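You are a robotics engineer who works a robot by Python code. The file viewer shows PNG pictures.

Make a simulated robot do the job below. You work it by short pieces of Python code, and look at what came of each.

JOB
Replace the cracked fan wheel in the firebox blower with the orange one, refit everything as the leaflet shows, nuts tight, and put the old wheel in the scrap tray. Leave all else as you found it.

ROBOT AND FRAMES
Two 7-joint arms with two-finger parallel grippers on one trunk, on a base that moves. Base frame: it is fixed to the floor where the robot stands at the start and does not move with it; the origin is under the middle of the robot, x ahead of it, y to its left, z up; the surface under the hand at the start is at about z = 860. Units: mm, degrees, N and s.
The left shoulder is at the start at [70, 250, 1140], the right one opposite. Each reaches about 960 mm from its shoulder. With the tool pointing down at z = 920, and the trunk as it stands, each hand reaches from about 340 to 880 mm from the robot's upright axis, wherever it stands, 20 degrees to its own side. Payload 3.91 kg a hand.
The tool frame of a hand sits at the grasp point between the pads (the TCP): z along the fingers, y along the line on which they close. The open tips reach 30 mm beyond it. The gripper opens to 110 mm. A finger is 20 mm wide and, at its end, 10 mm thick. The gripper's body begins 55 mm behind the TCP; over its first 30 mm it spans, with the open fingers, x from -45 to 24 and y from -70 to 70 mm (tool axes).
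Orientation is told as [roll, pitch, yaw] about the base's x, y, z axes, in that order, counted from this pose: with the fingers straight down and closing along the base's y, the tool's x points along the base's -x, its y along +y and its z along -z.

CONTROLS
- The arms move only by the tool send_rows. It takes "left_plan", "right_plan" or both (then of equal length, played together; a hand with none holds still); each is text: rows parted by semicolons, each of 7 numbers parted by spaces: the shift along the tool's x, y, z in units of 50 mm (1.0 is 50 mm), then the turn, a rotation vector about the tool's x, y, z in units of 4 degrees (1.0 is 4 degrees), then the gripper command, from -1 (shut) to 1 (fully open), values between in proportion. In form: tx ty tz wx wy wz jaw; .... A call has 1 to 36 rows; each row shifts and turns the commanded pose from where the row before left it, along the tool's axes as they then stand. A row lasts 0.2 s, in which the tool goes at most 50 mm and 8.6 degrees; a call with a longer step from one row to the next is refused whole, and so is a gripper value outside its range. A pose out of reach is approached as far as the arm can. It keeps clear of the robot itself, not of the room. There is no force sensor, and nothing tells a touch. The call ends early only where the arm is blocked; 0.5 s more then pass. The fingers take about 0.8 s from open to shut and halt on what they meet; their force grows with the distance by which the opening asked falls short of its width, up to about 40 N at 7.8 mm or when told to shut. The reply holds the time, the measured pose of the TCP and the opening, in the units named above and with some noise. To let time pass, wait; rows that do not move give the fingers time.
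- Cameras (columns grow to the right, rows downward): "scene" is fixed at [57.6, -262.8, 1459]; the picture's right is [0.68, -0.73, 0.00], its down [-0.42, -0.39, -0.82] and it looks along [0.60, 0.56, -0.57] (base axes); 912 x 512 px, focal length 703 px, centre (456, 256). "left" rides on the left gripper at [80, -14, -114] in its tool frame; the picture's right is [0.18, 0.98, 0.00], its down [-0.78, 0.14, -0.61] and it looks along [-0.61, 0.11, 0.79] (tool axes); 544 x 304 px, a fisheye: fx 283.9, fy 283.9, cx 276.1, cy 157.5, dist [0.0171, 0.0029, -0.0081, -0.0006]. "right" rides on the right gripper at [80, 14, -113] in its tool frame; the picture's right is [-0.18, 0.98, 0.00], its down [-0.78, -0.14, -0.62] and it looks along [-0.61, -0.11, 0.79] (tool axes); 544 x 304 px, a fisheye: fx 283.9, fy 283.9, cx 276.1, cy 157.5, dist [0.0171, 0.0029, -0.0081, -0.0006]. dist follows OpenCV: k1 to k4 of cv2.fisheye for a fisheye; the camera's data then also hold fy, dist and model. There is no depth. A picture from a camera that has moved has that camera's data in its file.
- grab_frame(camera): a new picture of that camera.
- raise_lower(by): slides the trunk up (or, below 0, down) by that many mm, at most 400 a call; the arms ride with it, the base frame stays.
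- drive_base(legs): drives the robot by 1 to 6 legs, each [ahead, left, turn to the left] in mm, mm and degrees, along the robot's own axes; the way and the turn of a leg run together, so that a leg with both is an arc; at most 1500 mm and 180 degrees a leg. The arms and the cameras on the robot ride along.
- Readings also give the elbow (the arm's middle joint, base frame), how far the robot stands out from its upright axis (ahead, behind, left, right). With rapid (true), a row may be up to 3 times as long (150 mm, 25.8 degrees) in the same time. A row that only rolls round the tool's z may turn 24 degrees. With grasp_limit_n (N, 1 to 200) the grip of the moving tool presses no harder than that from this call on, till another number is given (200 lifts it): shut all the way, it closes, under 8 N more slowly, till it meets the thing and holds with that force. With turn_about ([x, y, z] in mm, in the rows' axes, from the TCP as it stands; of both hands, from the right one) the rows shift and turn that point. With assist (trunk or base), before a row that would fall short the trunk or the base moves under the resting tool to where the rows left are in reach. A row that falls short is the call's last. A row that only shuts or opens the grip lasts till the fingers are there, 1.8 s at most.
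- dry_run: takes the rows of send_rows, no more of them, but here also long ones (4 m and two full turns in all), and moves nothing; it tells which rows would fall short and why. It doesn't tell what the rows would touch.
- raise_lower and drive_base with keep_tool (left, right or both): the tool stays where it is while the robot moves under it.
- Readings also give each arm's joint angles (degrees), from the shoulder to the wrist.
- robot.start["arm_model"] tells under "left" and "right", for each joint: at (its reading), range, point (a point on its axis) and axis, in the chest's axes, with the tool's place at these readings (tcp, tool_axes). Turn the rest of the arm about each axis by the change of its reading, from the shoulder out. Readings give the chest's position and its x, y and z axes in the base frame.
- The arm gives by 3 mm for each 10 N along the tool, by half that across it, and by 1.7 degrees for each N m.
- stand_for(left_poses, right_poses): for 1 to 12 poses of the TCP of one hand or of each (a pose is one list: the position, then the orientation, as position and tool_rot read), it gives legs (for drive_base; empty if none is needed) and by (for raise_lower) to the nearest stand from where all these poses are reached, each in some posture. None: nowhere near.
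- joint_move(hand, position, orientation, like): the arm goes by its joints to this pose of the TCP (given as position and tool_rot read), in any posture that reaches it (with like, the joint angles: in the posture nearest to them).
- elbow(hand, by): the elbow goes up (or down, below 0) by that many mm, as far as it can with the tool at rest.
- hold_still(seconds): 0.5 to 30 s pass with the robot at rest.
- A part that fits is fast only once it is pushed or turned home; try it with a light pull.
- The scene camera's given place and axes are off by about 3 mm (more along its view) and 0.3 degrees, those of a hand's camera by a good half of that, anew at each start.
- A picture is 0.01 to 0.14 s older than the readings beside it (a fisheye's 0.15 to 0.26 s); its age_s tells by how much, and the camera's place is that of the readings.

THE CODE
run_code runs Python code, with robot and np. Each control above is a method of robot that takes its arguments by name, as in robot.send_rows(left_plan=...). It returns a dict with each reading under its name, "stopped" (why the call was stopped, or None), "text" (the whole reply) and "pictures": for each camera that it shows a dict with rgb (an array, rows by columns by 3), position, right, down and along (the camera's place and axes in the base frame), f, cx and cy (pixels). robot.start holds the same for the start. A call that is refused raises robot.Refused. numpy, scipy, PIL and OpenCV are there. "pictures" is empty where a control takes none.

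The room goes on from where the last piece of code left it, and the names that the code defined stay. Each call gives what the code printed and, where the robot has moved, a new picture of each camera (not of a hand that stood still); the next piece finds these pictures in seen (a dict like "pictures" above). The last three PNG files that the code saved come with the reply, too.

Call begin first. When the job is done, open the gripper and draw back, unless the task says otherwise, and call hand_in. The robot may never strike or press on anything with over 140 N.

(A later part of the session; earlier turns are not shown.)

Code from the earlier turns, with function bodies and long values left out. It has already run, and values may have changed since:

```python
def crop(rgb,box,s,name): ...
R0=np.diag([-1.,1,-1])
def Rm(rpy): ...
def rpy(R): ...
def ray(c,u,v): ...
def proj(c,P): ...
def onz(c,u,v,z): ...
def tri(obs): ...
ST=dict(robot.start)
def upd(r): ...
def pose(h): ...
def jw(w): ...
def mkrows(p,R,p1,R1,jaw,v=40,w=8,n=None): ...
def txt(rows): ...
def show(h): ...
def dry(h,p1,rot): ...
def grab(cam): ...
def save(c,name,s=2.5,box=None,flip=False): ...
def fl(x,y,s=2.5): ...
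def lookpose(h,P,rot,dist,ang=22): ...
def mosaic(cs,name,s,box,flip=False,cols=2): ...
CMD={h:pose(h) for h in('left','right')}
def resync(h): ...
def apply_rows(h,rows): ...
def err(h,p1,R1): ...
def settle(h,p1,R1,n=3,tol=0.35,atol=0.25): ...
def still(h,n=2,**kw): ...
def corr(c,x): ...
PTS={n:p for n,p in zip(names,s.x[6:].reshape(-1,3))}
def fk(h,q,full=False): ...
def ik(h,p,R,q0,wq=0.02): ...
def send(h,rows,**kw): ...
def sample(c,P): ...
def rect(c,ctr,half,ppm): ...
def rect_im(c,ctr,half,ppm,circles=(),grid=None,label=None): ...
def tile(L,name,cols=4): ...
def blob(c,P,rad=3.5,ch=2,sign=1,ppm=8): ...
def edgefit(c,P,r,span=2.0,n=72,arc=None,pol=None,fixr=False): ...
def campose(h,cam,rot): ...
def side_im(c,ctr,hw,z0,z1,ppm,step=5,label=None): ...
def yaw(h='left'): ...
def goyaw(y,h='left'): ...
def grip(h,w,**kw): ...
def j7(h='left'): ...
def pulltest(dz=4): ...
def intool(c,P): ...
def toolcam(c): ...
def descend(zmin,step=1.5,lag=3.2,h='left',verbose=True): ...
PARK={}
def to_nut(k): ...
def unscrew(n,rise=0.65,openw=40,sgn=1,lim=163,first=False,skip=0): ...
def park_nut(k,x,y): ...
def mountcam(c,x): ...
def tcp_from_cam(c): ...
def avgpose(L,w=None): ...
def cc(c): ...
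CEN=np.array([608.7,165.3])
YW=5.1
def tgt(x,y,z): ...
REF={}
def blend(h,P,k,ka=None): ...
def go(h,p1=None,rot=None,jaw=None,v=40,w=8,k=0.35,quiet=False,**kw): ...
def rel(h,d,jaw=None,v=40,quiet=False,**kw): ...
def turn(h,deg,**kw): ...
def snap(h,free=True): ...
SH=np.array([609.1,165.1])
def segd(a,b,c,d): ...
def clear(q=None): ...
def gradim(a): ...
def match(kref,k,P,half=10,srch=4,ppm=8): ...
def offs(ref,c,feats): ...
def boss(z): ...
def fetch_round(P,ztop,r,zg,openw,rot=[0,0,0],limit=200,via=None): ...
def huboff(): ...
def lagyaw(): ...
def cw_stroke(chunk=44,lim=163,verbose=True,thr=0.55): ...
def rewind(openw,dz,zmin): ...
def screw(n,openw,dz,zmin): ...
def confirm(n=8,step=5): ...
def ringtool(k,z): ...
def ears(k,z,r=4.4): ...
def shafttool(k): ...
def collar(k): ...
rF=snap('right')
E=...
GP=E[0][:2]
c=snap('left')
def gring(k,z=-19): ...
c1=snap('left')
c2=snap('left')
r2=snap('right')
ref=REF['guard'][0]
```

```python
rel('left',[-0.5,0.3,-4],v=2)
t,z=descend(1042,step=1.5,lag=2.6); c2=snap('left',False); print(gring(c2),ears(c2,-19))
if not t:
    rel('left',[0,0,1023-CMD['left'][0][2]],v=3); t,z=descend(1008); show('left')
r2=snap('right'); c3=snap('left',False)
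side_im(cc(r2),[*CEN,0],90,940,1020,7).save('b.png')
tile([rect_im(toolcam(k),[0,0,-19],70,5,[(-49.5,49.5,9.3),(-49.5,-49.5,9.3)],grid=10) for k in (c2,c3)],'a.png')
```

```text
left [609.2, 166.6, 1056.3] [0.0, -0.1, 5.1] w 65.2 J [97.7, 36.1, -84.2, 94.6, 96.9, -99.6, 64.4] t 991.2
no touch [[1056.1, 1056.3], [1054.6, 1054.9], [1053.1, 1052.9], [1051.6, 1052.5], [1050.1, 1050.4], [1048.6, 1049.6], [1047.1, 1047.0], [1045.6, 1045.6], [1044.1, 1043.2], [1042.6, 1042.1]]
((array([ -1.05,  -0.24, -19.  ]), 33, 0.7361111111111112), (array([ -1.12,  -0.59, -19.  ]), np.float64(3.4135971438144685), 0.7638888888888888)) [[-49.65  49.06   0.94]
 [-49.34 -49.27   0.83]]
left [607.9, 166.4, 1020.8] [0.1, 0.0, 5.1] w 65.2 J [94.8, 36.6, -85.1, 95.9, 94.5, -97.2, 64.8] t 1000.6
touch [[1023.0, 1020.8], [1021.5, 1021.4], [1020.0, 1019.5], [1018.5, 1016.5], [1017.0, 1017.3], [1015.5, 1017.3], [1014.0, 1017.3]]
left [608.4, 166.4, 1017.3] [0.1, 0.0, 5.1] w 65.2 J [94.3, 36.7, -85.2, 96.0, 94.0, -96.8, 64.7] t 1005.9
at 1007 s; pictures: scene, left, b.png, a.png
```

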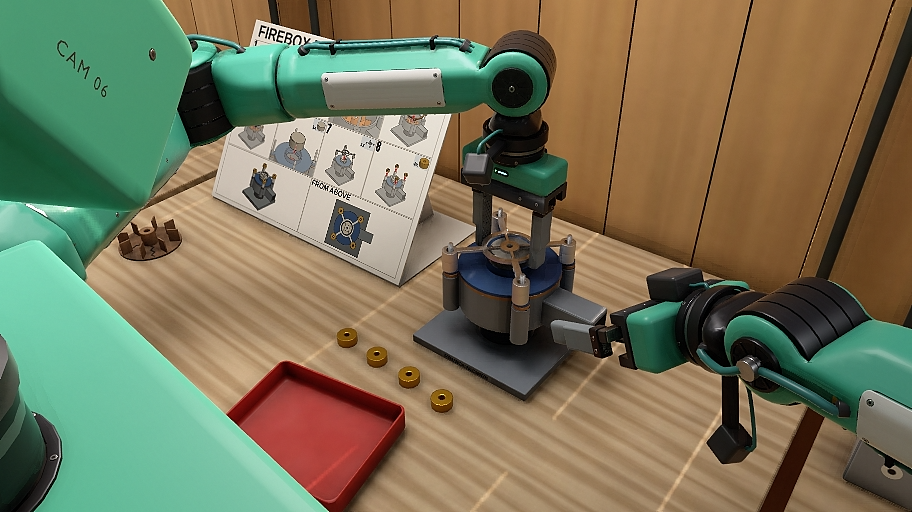

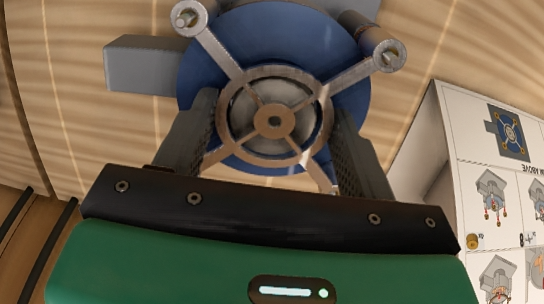

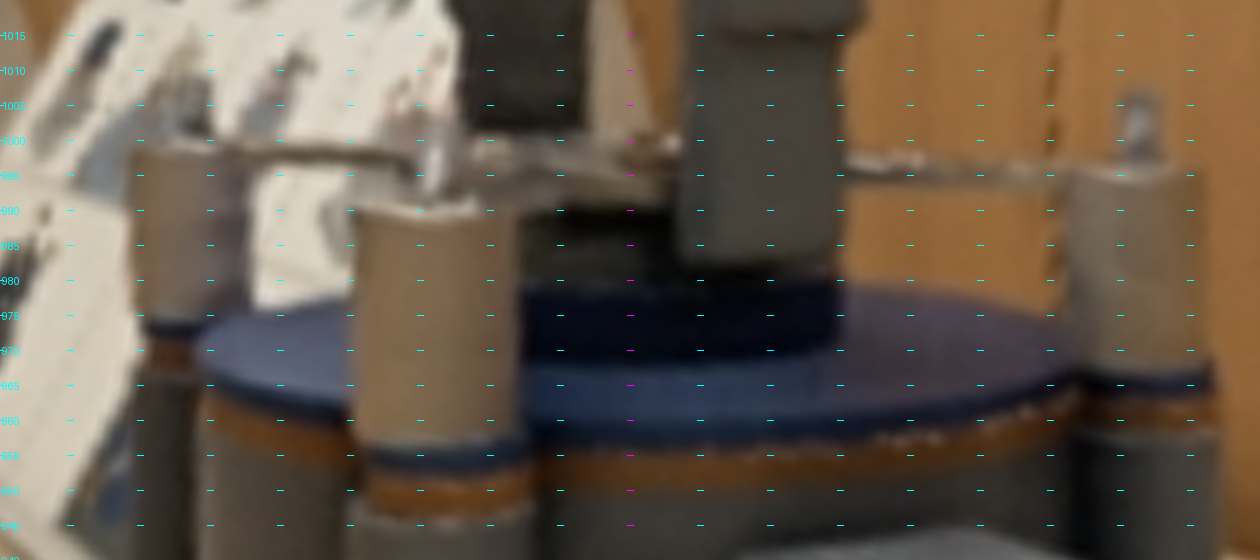

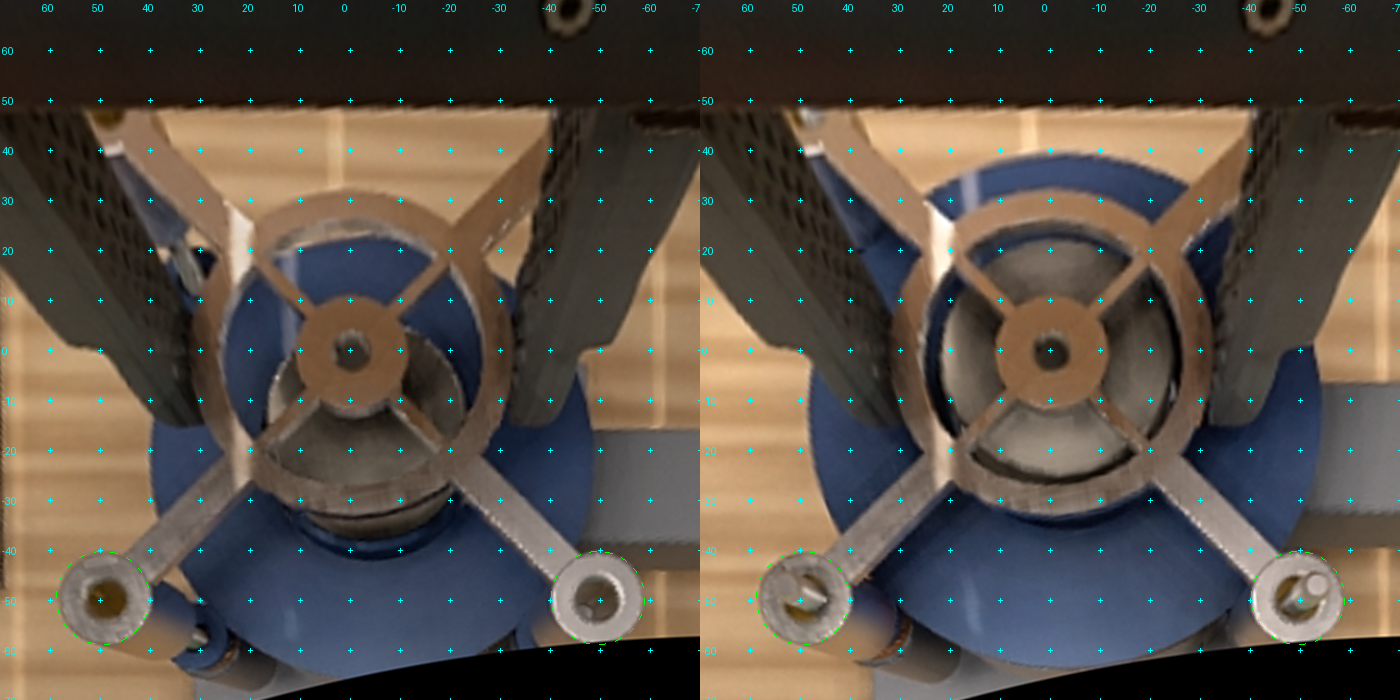

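```python
rel('left',[0,0,3.8]); rel('left',[0.5,-0.5,0]); rel('left',[0,0,-1]); grip('left',86); still('left'); rel('left',[0,0,30],v=7); go('left',[597,178,1080],[0,0,YW],v=20); cG2=snap('left')
for k in 'ABC': print(k,blob(cc(cG2),PTS[k],rad=3),PTS[k])
PARK['A']=np.array([464.5,142,871.7])
c,H=fetch_round(PARK['A'],871.7,12.4,892,44)
tile([rect_im(cc(cG2),[*CEN,997.3],70,5,[(*CEN,33)]+[(*PTS[k][:2],3) for k in 'ABCD'],grid=10),rect_im(toolcam(c),[0,0,-20.3],30,9,[(0,0,12.4),(0,0,3.9)],grid=10)],'a.png')
```

```text
left [608.5, 166.2, 1017.1] [0.0, 0.0, 5.1] w 65.2 J [94.3, 36.8, -85.2, 96.1, 94.0, -96.9, 64.8] t 1007.4
left [608.5, 166.2, 1017.4] [0.0, 0.0, 5.1] w 65.2 J [94.3, 36.8, -85.1, 96.2, 94.0, -96.9, 64.8] t 1007.7
left [608.5, 166.2, 1017.1] [0.0, 0.0, 5.1] w 65.2 J [94.3, 36.8, -85.1, 96.0, 94.0, -96.9, 64.7] t 1008.2
left [608.7, 167.3, 1047.6] [0.0, 0.0, 5.0] w 86.1 J [97.5, 36.3, -85.0, 94.9, 96.7, -98.8, 64.5] t 1010.8
left [599.3, 180.1, 1080.7] [0.0, 0.0, 5.1] w 86.1 J [99.8, 38.0, -83.1, 96.1, 99.0, -101.8, 64.5] t 1011.6
A (array([ 564.46,  111.31, 1007.78]), np.float64(63.0)) [ 563.9   111.44 1007.78]
B (array([ 557.36,  212.12, 1007.61]), np.float64(64.55000000000001)) [ 555.03  210.13 1007.61]
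C (array([ 649.89,  217.88, 1007.7 ]), np.float64(41.0)) [ 653.83  219.04 1007.7 ]
 seen (array([464.96, 141.94, 871.7 ]), 12.4, 0.8472222222222222) [463.25 141.93 931.37]
 seen (array([466.59, 141.42, 871.7 ]), 12.4, 0.7083333333333334) [465.34 141.85 911.13]
 in tool (array([  0.23,  -0.68, -20.3 ]), 12.4, 0.9166666666666666) [465.32 142.78 891.49]
left [467.3, 142.1, 892.9] [-0.3, 0.2, 0.1] w 24.5 J [84.9, 41.9, -92.4, 121.8, 83.7, -86.9, 80.2] t 1020.6
 held (array([ -0.47,  -0.33, -20.3 ]), 12.4, 0.9305555555555556)
at 1023 s; pictures: scene, left, a.png
```

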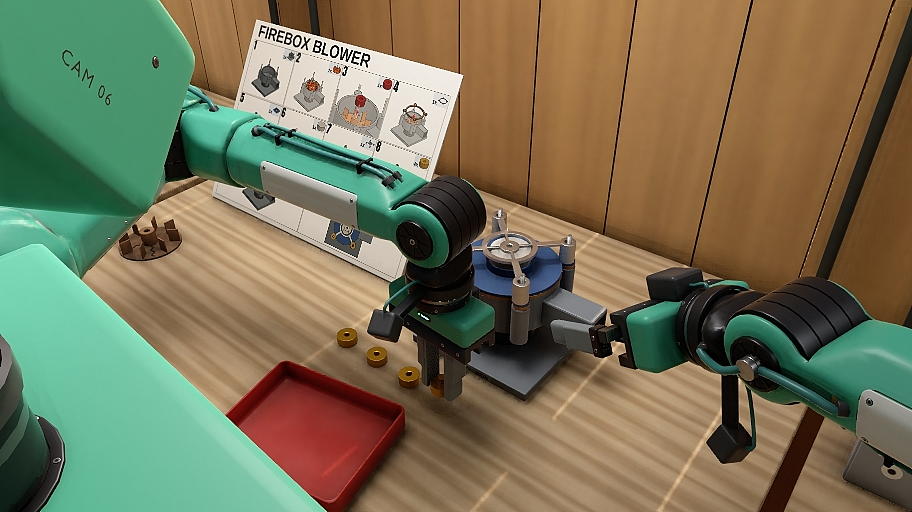

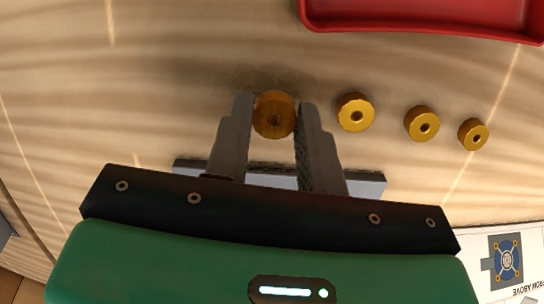

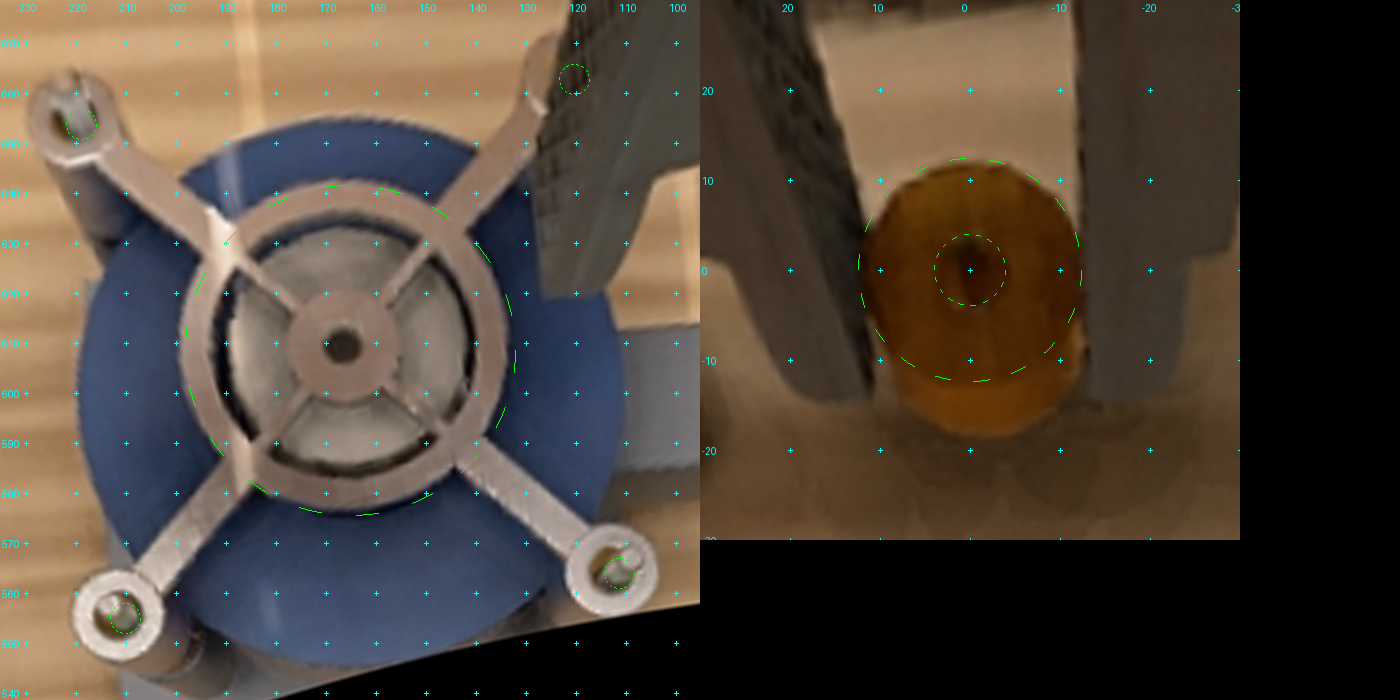

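```python
def over_stud(k):
    P=PTS[k]; p=CMD['left'][0]
    go('left',[p[0],p[1],1078],v=30,quiet=True); go('left',[P[0],P[1],1078],[0,0,0],v=30,quiet=True); turn('left',163-j7()); snap('left')
    go('left',[P[0],P[1],1074],quiet=True); return snap('left')
def legoff(c,H):
    z=997.3-c['tcp'][0][2]; E=edgefit(toolcam(c),[0,0,z],9.2,2.5,arc=(75,285),fixr=True)
    d=(c['tcp'][1]@R0@np.r_[E[0][:2]-H[:2],0])[:2]; print(' leg in tool',E,'move',d,'tcp',c['tcp'][0]); return d
c1=over_stud('A'); legoff(c1,H)
L=[]
for k in 'AB':
    E=edgefit(cc(cG2),np.r_[PTS[k][:2],997.3],9.2,2.5,fixr=True); print(k,E)
    L.append(rect_im(cc(cG2),np.r_[E[0][:2],1007.7],12,18,[(*E[0][:2],2.3)],grid=2))
L.append(rect_im(toolcam(c1),[0,0,1007.7-c1['tcp'][0][2]],12,18,[(*H[:2],2.3)],grid=2))
tile(L,'a.png')
```

```text
leg in tool (array([  2.38,  -0.32, -77.27]), 9.2, 0.9027777777777778) move [-0.13  2.85] tcp [ 564.06  110.34 1074.57]
A (array([564.48, 112.95, 997.3 ]), 9.2, 0.8333333333333334)
B (array([555.95, 211.53, 997.3 ]), 9.2, 0.7222222222222222)
at 1028 s; pictures: scene, left, a.png
```

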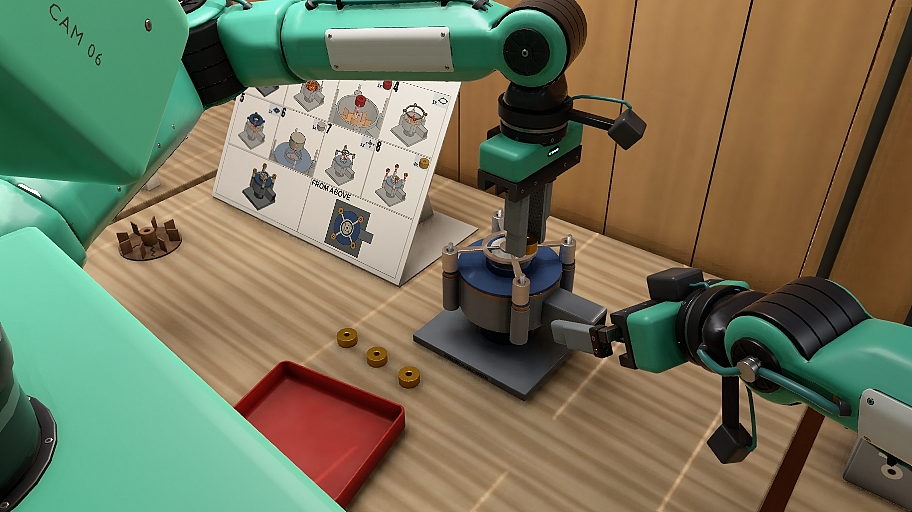

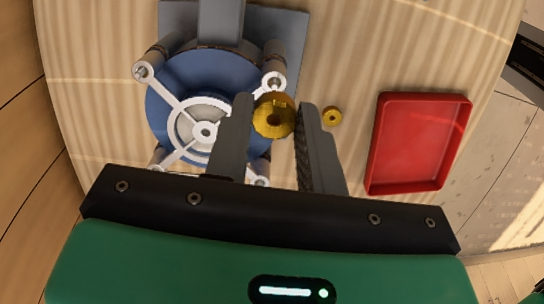

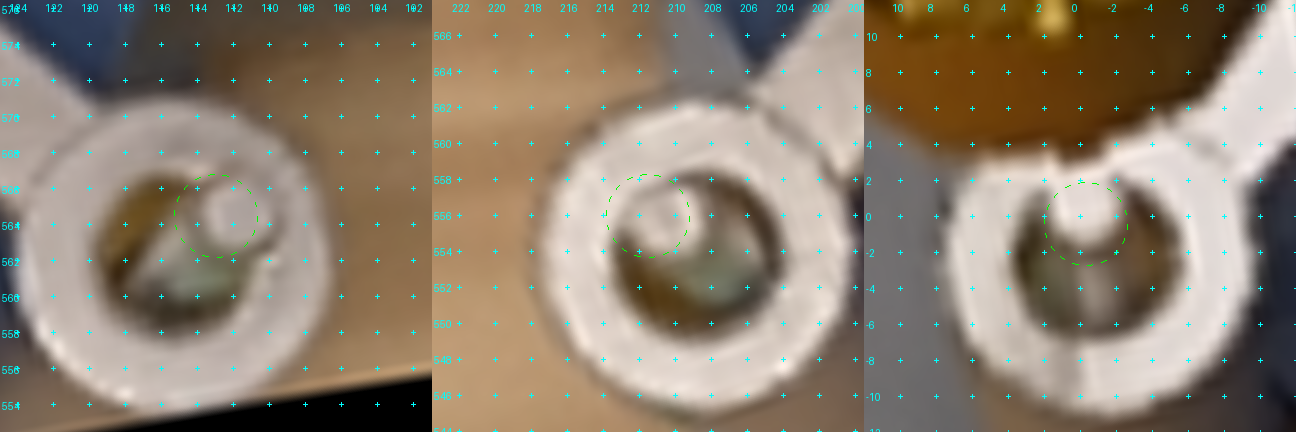

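```python
GOFF=np.array([0,-1.1])
def align_nut(c,H):
    d=legoff(c,H)+GOFF; rel('left',[d[0],d[1],-8],v=4,quiet=True); c=snap('left')
    z=997.3-c['tcp'][0][2]; E=edgefit(toolcam(c),[0,0,z],9.2,2.5,arc=(100,260),fixr=True)
    d=(c['tcp'][1]@R0@np.r_[E[0][:2]-H[:2],0])[:2]+GOFF; print(' second',d,E[2],c['tcp'][0])
    if np.linalg.norm(d)>2 or E[2]<0.5: d=d*0
    rel('left',[d[0]*0.6,d[1]*0.6,1045-CMD['left'][0][2]],v=5,quiet=True); return c
c2=align_nut(c1,H); r1=snap('right')
t,z=descend(1026,step=1.5,lag=2.8); show('left'); c3=snap('left',False); r2=snap('right')
tile([rect_im(toolcam(c2),[0,0,997.3-c2['tcp'][0][2]],20,12,[(*H[:2],9.2)],grid=5)]+[side_im(cc(k),PTS['A'],20,985,1025,12) for k in (r1,r2)],'a.png')
```

```text
leg in tool (array([  2.38,  -0.32, -77.27]), 9.2, 0.9027777777777778) move [-0.13  2.85] tcp [ 564.06  110.34 1074.57]
 second [-0.46  1.09] 0.9027777777777778 [ 564.28  112.46 1066.61]
touch [[1045.0, 1044.6], [1043.5, 1042.6], [1042.0, 1042.1], [1040.5, 1039.7], [1039.0, 1038.7], [1037.5, 1036.6], [1036.0, 1036.2], [1034.5, 1033.3], [1033.0, 1033.3], [1031.5, 1033.3], [1030.0, 1033.3]]
left [563.4, 110.7, 1033.3] [-0.2, 0.1, 92.8] w 24.5 J [97.8, 33.1, -88.1, 102.5, 97.4, -94.3, 162.6] t 1039.9
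at 1041 s; pictures: scene, left, a.png
```

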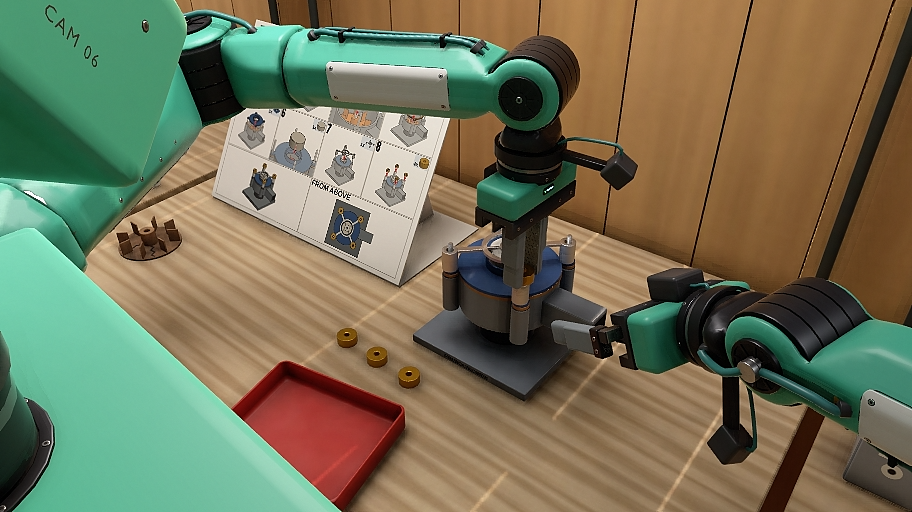

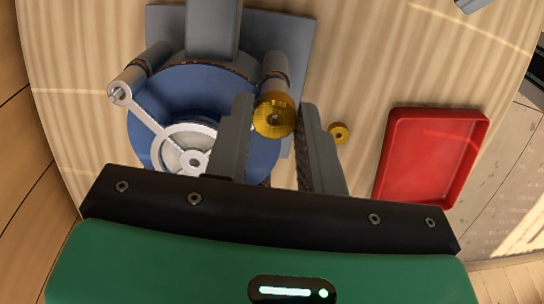

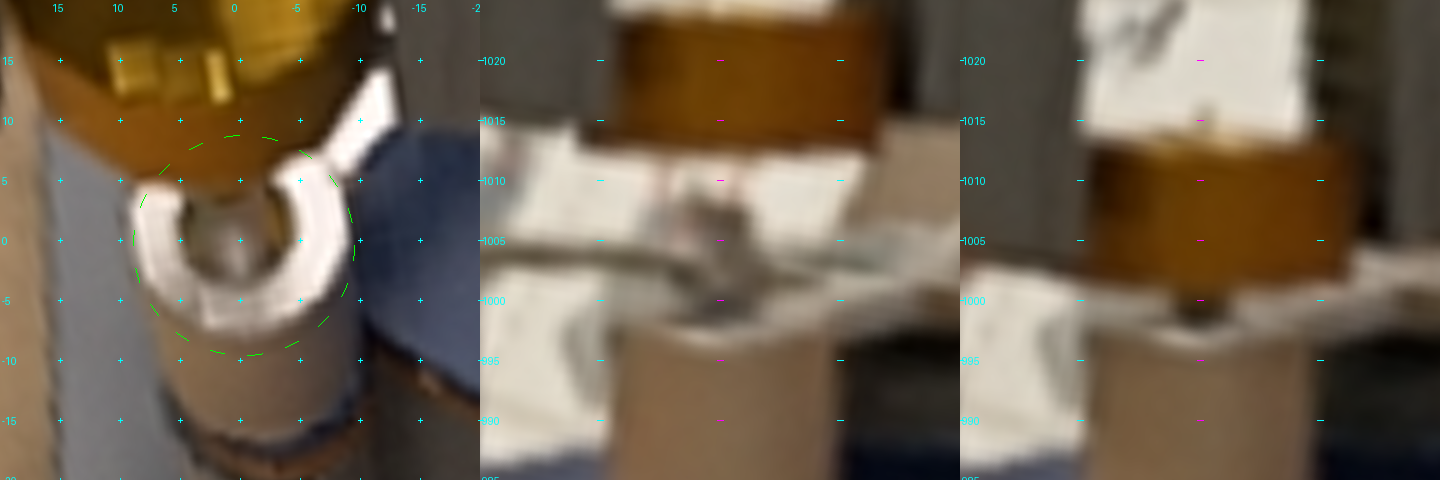

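```python
def start_and_screw(k):
    p=CMD['left'][0]; m=np.array(ST['left_position']); print(p,m)
    d=(0.5*m[:2]+0.5*PTS[k][:2]-p[:2])*0.6
    rel('left',[d[0],d[1],m[2]-1.8-p[2]],quiet=True)
    if cw_stroke(chunk=66): return 'early'
    dz=ST['left_position'][2]-CMD['left'][0][2]+3.5; pl=pulltest(dz); rel('left',[0,0,-dz],v=3,quiet=True); print('pull',pl)
    if pl>1.3: return 'not engaged'
    if screw(6,40,0.7,1029.3): return 'tight'
    return 'not tight'
res_=start_and_screw('A'); print(res_)
if res_=='tight': confirm()
c3=snap('left',False); r2=snap('right')
tile([rect_im(toolcam(c3),[0,0,-20.3],20,12,[(0,0,12.4)],grid=5),side_im(cc(r2),PTS['A'],20,985,1025,12)],'a.png')
```

```text
[ 563.92  113.43 1030.  ] [ 563.4  110.7 1033.3]
[(97, -0.1, 24.5), (31, 0.1, 24.5), (-35, 0.2, 24.1)] [563.2, 111.4, 1034.8] TIGHT?
early
at 1045 s; pictures: scene, left, a.png
```

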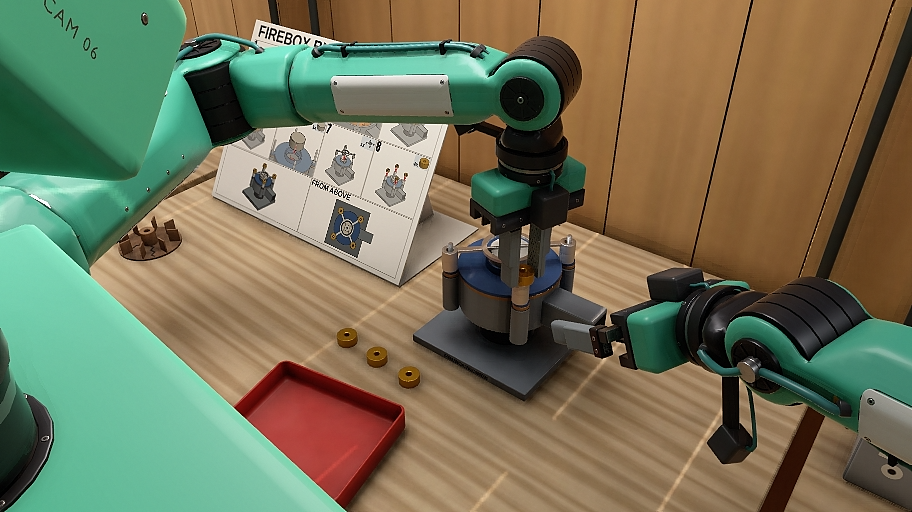

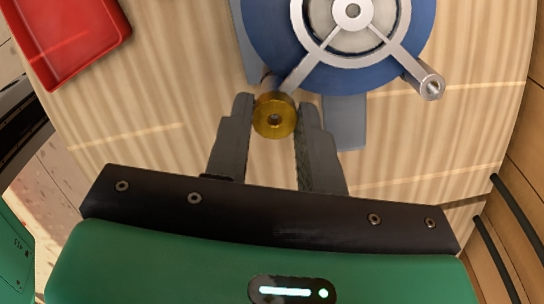

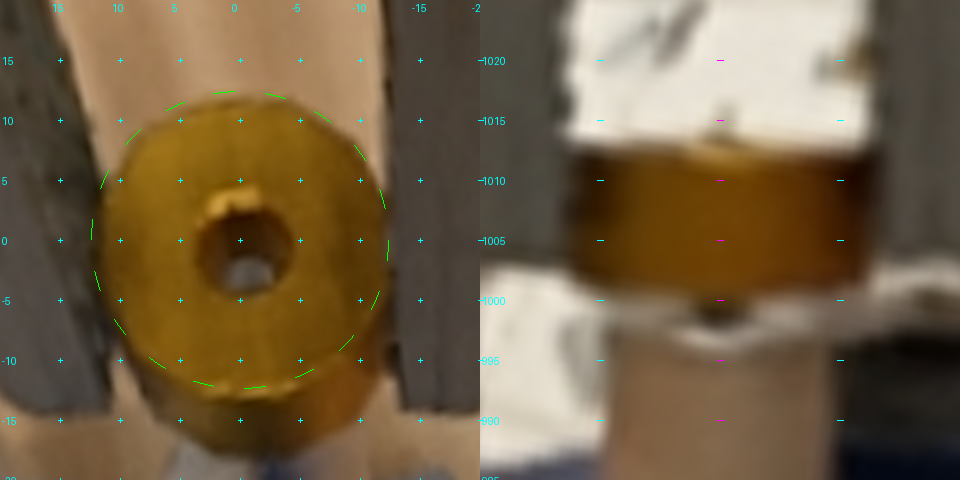

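```python
def cw_stroke(chunk=44,lim=163,verbose=True,thr=0.55):
    log=[]; l0=lagyaw(); w0=ST['left_gripper_width']; tight=False; prev=0
    while j7()>-lim+6:
        r=turn('left',-min(chunk,j7()+lim))
        l=float(l0-lagyaw()); dw=abs(ST['left_gripper_width']-w0); log.append((round(j7()),round(l,2),ST['left_gripper_width']))
        if r.get('stopped') or l>0.7 or (l>0.35 and (dw>0.3 or prev>0.35)): tight=True; break
        prev=l
    if verbose: print(log,ST['left_position'],'TIGHT?' if tight else '')
    return tight
cw_stroke(chunk=66)
dz=ST['left_position'][2]-CMD['left'][0][2]+3.5; pl=pulltest(dz); rel('left',[0,0,-dz],v=3,quiet=True); print('pull',pl)
if pl<1.3:
    res_=screw(6,40,0.7,1029.3); print(res_)
    if res_: confirm()
c3=snap('left',False); r2=snap('right')
tile([rect_im(toolcam(c3),[0,0,-20.3],20,12,[(0,0,12.4)],grid=5),side_im(cc(r2),PTS['A'],20,985,1025,12)],'a.png')
```

```text
[(-100, 0.1, 24.1), (-163, -0.1, 24.1)] [563.2, 111.6, 1034.4] 
pull 0.09999999999990905
[(118, -0.3, 24.0), (75, 0.1, 24.0), (31, 0.1, 24.0), (-13, -0.1, 24.0), (-57, -0.2, 24.0), (-101, -0.2, 24.0), (-145, -0.2, 24.0), (-163, -0.1, 24.0)] [562.6, 111.5, 1029.7] 
[(119, 0.3, 24.5), (75, 0.0, 24.5), (31, 0.0, 24.5), (-13, -0.4, 24.5), (-57, -0.2, 24.5), (-101, -0.1, 24.5), (-145, -0.0, 24.5), (-163, -0.1, 24.5)] [561.9, 111.5, 1028.5] 
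[(119, -0.4, 24.7), (75, -0.6, 24.7), (31, -0.3, 24.7), (-13, -0.5, 24.7), (-57, -0.4, 24.7), (-101, -0.3, 24.7), (-145, -0.4, 24.7), (-163, -0.2, 24.7)] [563.3, 111.3, 1028.3] 
[(119, -0.1, 24.5), (75, -0.2, 24.5), (31, -0.2, 24.5), (-12, 0.6, 24.5), (-56, 0.1, 24.4), (-100, 0.7, 24.3), (-144, 0.3, 24.8), (-163, 0.5, 24.7)] [563.4, 111.8, 1027.5] 
[(119, 0.1, 24.4), (75, 0.4, 24.7)] [564.8, 111.3, 1028.1] TIGHT?
True
[(70, 0.75, 24.9), (65, 0.55, 24.6), (60, 0.45, 24.1), (55, 0.85, 24.3), (51, 0.95, 24.3), (46, 0.85, 24.5), (41, 0.85, 24.9), (35, 0.65, 24.9)]
at 1110 s; pictures: scene, left, a.png
```

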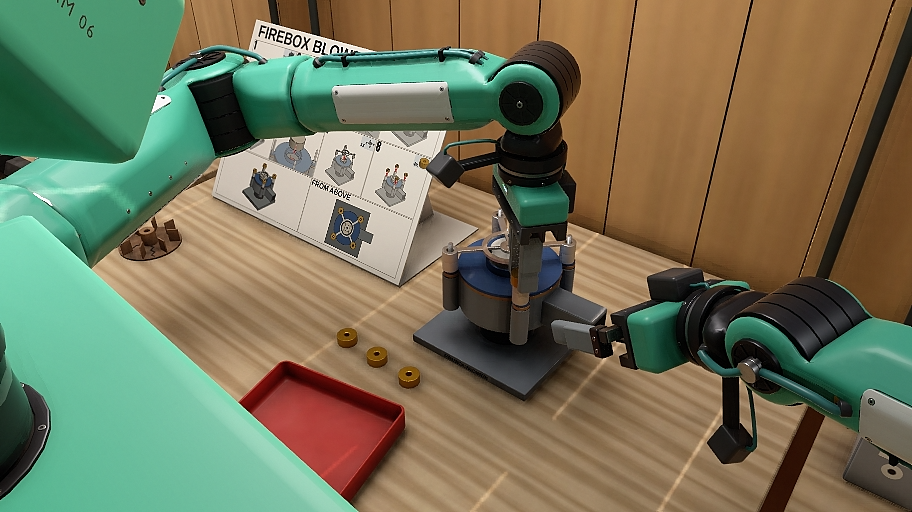

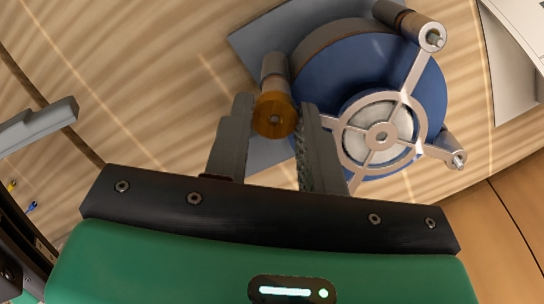

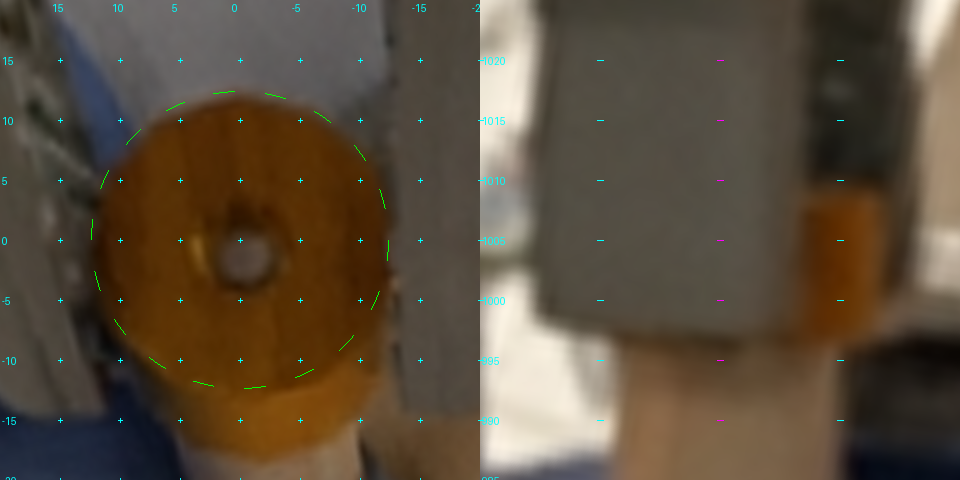

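```python
def leave_nut():
    grip('left',44); still('left'); rel('left',[0,0,45],v=10,quiet=True); goyaw(0)
def fit_nut(k):
    c,H=fetch_round(PARK[k],871.7,12.4,892,44)
    if abs(ST['left_gripper_width']-24.5)>1.2 or np.hypot(*H[:2])>2: return 'bad grip'
    c1=over_stud(k); c2=align_nut(c1,H)
    t,z=descend(1026,step=1.5,lag=2.8); show('left')
    rect_im(toolcam(c1),[0,0,1007.7-c1['tcp'][0][2]],14,18,[(*H[:2],2.3)],grid=2).save('b.png')
    if not t or z>1036: return 'not on the stud'
    return 'on'
def start_and_screw(k):
    p=CMD['left'][0]; m=np.array(ST['left_position']); print(p,m)
    d=(0.5*m[:2]+0.5*PTS[k][:2]-p[:2])*0.6
    rel('left',[d[0],d[1],m[2]-1.8-p[2]],quiet=True)
    if cw_stroke(chunk=66): return 'early'
    dz=ST['left_position'][2]-CMD['left'][0][2]+3.5; pl=pulltest(dz); rel('left',[0,0,-dz],v=3,quiet=True); print('pull',pl)
    if pl>1.3: return 'not engaged'
    if screw(6,40,0.5,1030.3): return 'tight'
    return 'not tight'
leave_nut(); rA=snap('right')
res_=fit_nut('C'); print(res_); r2=snap('right')
tile([side_im(cc(rA),PTS['A'],20,985,1025,12),side_im(cc(r2),PTS['C'],20,985,1025,12)],'a.png')
```

```text
seen (array([460.36, 304.31, 871.7 ]), 12.4, 0.8611111111111112) [463.53 305.15 931.86]
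 seen (array([463.02, 305.05, 871.7 ]), 12.4, 0.8472222222222222) [461.58 304.92 913.02]
 in tool (array([  0.14,   1.07, -20.3 ]), 12.4, 0.9861111111111112) [461.31 303.66 891.38]
left [461.0, 304.1, 891.6] [-0.2, 0.1, 0.2] w 24.6 J [81.4, 66.2, -88.9, 124.4, 83.2, -86.2, 58.5] t 1122.8
 held (array([ -0.4 ,  -0.27, -20.3 ]), 12.4, 0.9305555555555556)
 leg in tool (array([  2.35,   0.03, -76.75]), 9.2, 0.6805555555555556) move [-1.36  2.41] tcp [ 654.82  218.46 1074.05]
 second [ 0.85 -0.55] 0.7638888888888888 [ 653.19  220.16 1066.47]
touch [[1045.0, 1045.3], [1043.5, 1045.2], [1042.0, 1043.0], [1040.5, 1041.2], [1039.0, 1039.1], [1037.5, 1038.8], [1036.0, 1038.5], [1034.5, 1038.4]]
left [653.6, 219.3, 1038.4] [-0.5, -0.1, 113.1] w 24.6 J [93.0, 38.2, -81.9, 87.5, 91.2, -99.8, 162.6] t 1140.4
not on the stud
at 1141 s; pictures: scene, left, b.png, a.png
```

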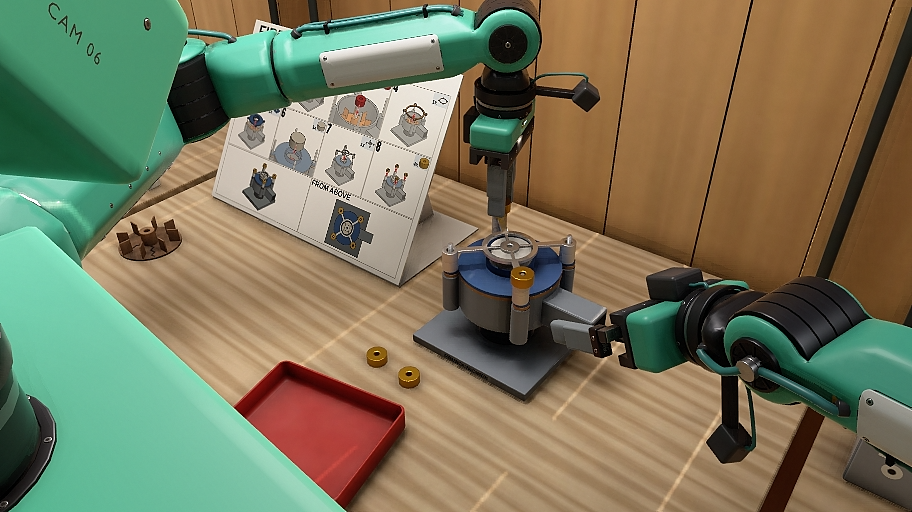

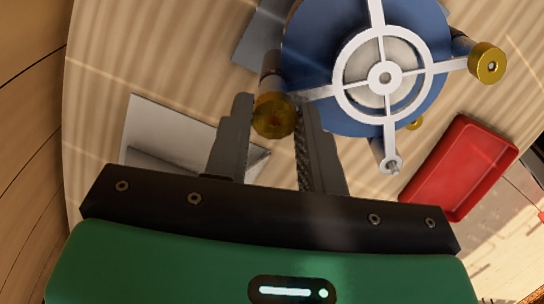

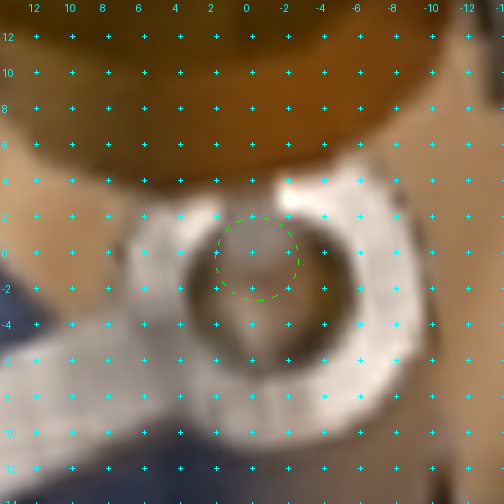

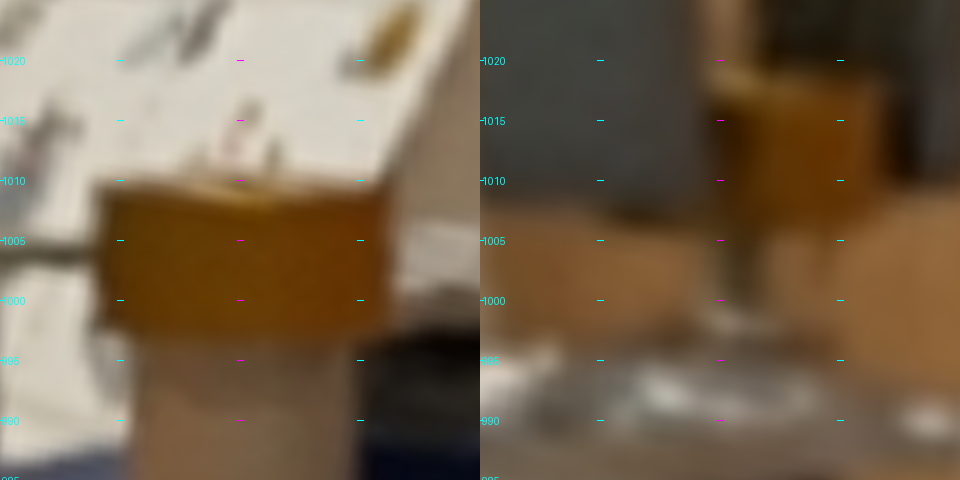

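```python
print(CMD['left'][0],ST['left_position'])
p=CMD['left'][0]; rel('left',[654.3-p[0],219.0-p[1],1037-p[2]],v=1.5)
turn('left',-12); show('left'); turn('left',12); show('left')
t,z=descend(1026,step=1.5,lag=2.4); show('left'); r2=snap('right'); c3=snap('left',False)
tile([rect_im(toolcam(c3),[0,0,-20.3],20,12,[(0,0,12.4)],grid=5),side_im(cc(r2),PTS['C'],20,985,1025,12)],'a.png')
```

```text
[ 653.74  219.93 1034.5 ] [653.6, 219.3, 1038.4]
left [654.3, 219.1, 1038.8] [-0.4, -0.2, 113.2] w 24.6 J [93.1, 38.1, -81.9, 87.3, 91.3, -100.0, 162.5] t 1141.4
left [654.0, 218.9, 1037.9] [0.1, -0.2, 101.3] w 24.6 J [92.7, 38.0, -81.4, 87.0, 91.4, -100.4, 150.6] t 1142.0
left [653.9, 218.7, 1039.3] [-0.2, 0.0, 113.2] w 24.6 J [92.5, 38.1, -81.5, 87.2, 91.1, -99.9, 162.5] t 1142.7
touch [[1037.0, 1039.3], [1035.5, 1039.2], [1034.0, 1039.1]]
left [653.7, 218.9, 1039.1] [-0.4, 0.0, 113.2] w 24.6 J [92.5, 38.2, -81.5, 87.5, 91.0, -99.8, 162.6] t 1144.0
at 1145 s; pictures: scene, a.png
```

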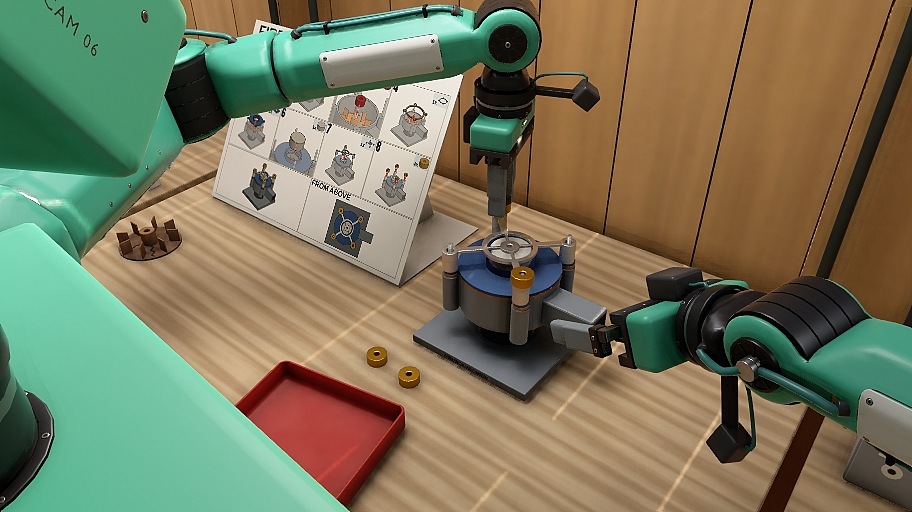

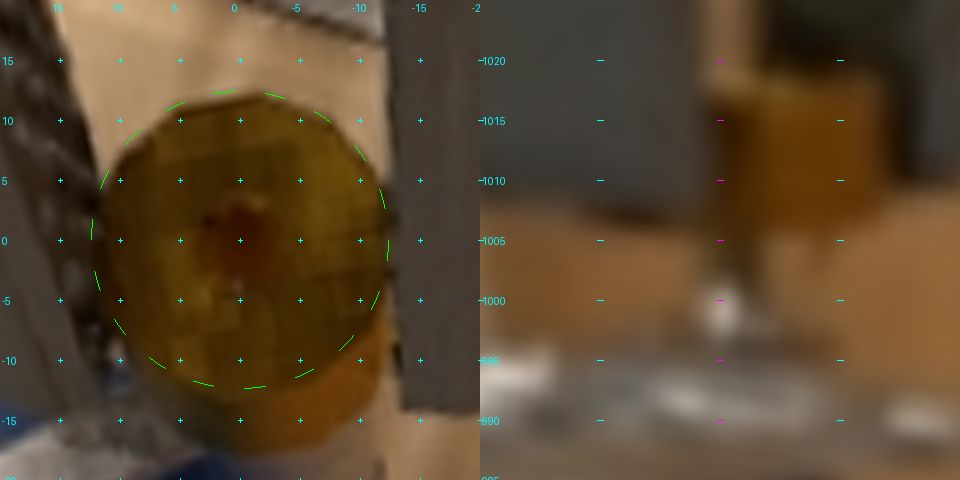

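```python
rel('left',[0,0,1050-CMD['left'][0][2]],v=4); goyaw(0); H=np.array([-0.4,-0.3,-20.3])
go('left',[654.3,219.6,1074],[0,0,0],v=10); c1=snap('left'); legoff(c1,H)
go('left',[654.3,219.6,1046],[0,0,0],v=6); c2=snap('left'); r2=snap('right'); print(c2['tcp'][0])
tile([rect_im(toolcam(c1),[0,0,1007.7-c1['tcp'][0][2]],14,16,[(*H[:2],2.3)],grid=2),rect_im(toolcam(c2),[-3,0,997.3-c2['tcp'][0][2]],14,16,[(*H[:2],9.2)],grid=2),side_im(cc(r2),PTS['C'],20,990,1030,11)],'a.png')
```

```text
left [653.6, 217.4, 1051.7] [-0.2, 0.0, 113.1] w 24.6 J [93.3, 37.9, -80.8, 86.9, 91.8, -101.1, 162.5] t 1146.5
left [653.9, 218.5, 1073.5] [-0.1, -0.1, 0.2] w 24.6 J [94.9, 37.3, -79.0, 85.7, 92.7, -103.9, 49.3] t 1149.3
 leg in tool (array([  0.76,   1.86, -75.93]), 9.2, 0.7638888888888888) move [1.15 2.17] tcp [ 653.53  219.05 1073.23]
left [653.6, 219.6, 1046.6] [0.0, 0.0, -0.4] w 24.6 J [92.6, 37.9, -79.5, 86.7, 91.2, -101.9, 48.9] t 1151.0
[ 654.15  219.67 1046.55]
at 1152 s; pictures: scene, left, a.png
```

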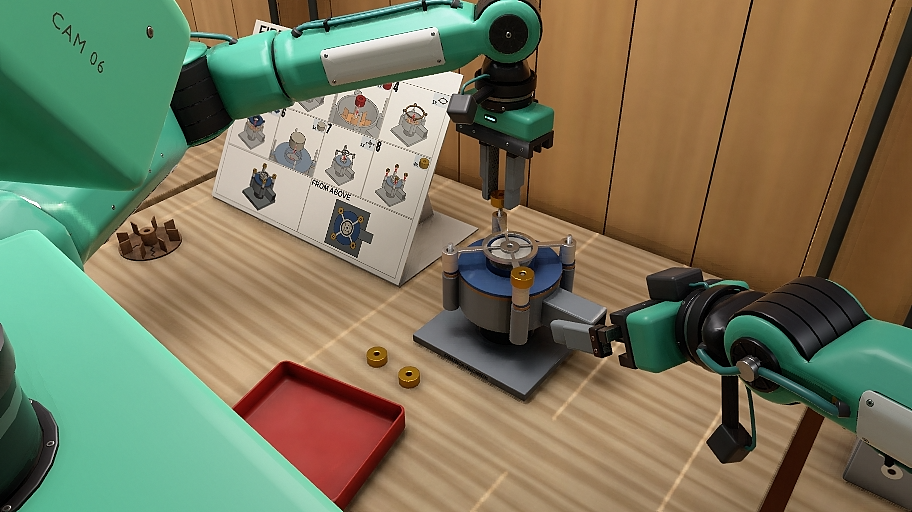

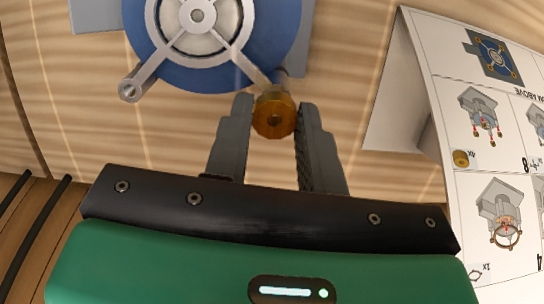

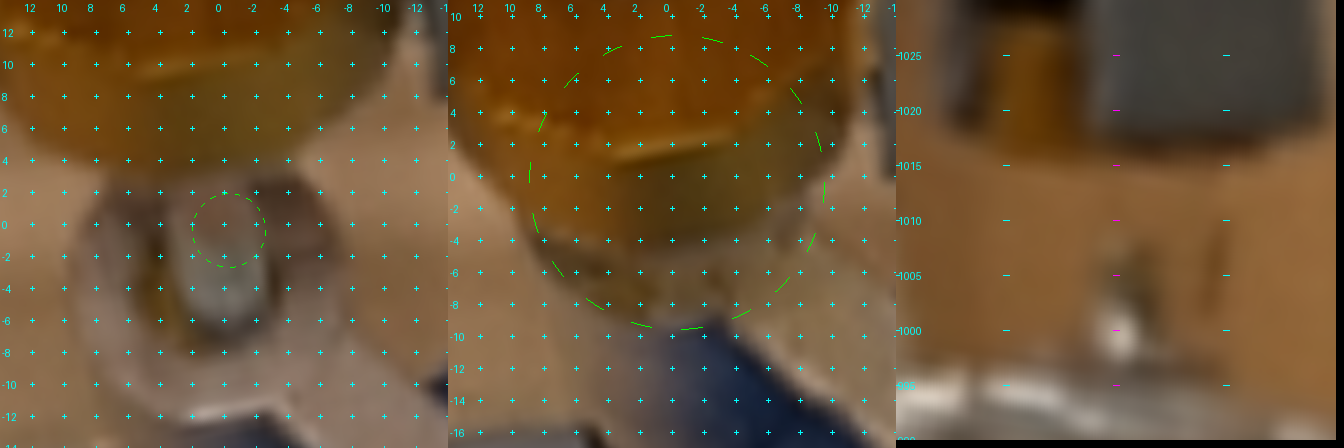

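```python
def rel_by_pics(ca,cb,feats):
    out=[]
    for P,half in feats:
        d,q=match(cc(ca),cc(cb),P,half,srch=3); e=cb['tcp'][0][:2]-d-ca['tcp'][0][:2]; print('  ',np.round(P),e,round(q,2))
        if q>0.7: out.append(e)
    return np.median(out,0)
F=[(np.array([634,187,997.3]),8),(np.array([628,142,997.3]),8),(np.array([663,121,997.3]),11)]
m=rel_by_pics(c1,c2,F); need=np.array([0.7,0.9])-m; print(m,need)
rel('left',[need[0],need[1],-2],v=2); c3=snap('left'); print(np.array([0.7,0.9])-rel_by_pics(c1,c3,F))
t,z=descend(1026,step=1.5,lag=2.6); show('left')
```

```text
[634. 187. 997.] [0.74 0.99] 0.95
   [628. 142. 997.] [0.87 0.62] 0.95
   [663. 121. 997.] [0.87 0.62] 0.82
[0.87 0.62] [-0.17  0.28]
left [654.1, 218.3, 1044.8] [0.0, -0.1, -0.4] w 24.6 J [92.5, 37.9, -79.5, 86.8, 91.1, -101.8, 48.9] t 1152.7
   [634. 187. 997.] [0.69 0.7 ] 0.95
   [628. 142. 997.] [0.82 0.32] 0.94
   [663. 121. 997.] [0.82 0.45] 0.82
[-0.12  0.45]
touch [[1044.6, 1044.8], [1043.1, 1043.8], [1041.6, 1043.2], [1040.1, 1040.7], [1038.6, 1039.8], [1037.1, 1039.4], [1035.6, 1039.2]]
left [653.9, 219.5, 1039.2] [0.0, -0.3, -0.4] w 24.6 J [91.8, 38.1, -79.6, 87.2, 90.5, -101.1, 49.0] t 1157.8
at 1158 s; pictures: scene, left
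```

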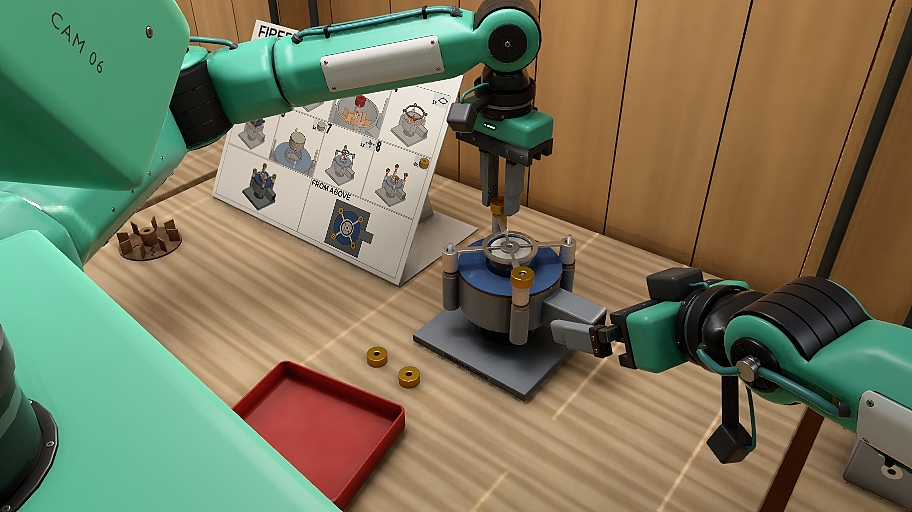

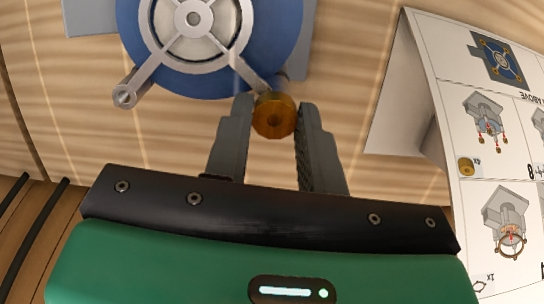

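```python
def spiral(zc,press=2.5,radii=(0.7,1.3,1.9)):
    p0=CMD['left'][0].copy(); p0[2]=zc-press; rel('left',p0-CMD['left'][0],quiet=True); log=[]
    for r in radii:
        for a in np.radians(np.arange(90,450,45)):
            q=p0+[r*np.cos(a),r*np.sin(a),0]; rel('left',q-CMD['left'][0],quiet=True); still('left',1)
            m=ST['left_position']; log.append(m)
            if m[2]<zc-1.4:
                print('dropped at',r,np.degrees(a),log); return True
    print('no drop',log); return False
ok=spiral(1039.2)
if ok:
    t,z=descend(1026,step=1.5,lag=2.6); show('left')
r2=snap('right'); c3=snap('left',False); print(CMD['left'][0])
tile([rect_im(toolcam(c3),[0,0,-20.3],20,12,[(0,0,12.4)],grid=5),side_im(cc(r2),PTS['C'],20,985,1025,12)],'a.png')
```

```text
dropped at 0.7 90.0 [[654.0, 221.0, 1036.3]]
touch [[1036.7, 1036.3], [1035.2, 1035.1], [1033.7, 1034.4], [1032.2, 1034.3], [1030.7, 1034.3]]
left [654.7, 219.5, 1034.3] [0.0, -0.1, -0.4] w 24.6 J [91.3, 38.1, -79.7, 87.1, 90.2, -100.9, 48.9] t 1162.2
[ 654.02  220.22 1030.7 ]
at 1163 s; pictures: scene, left, a.png
```

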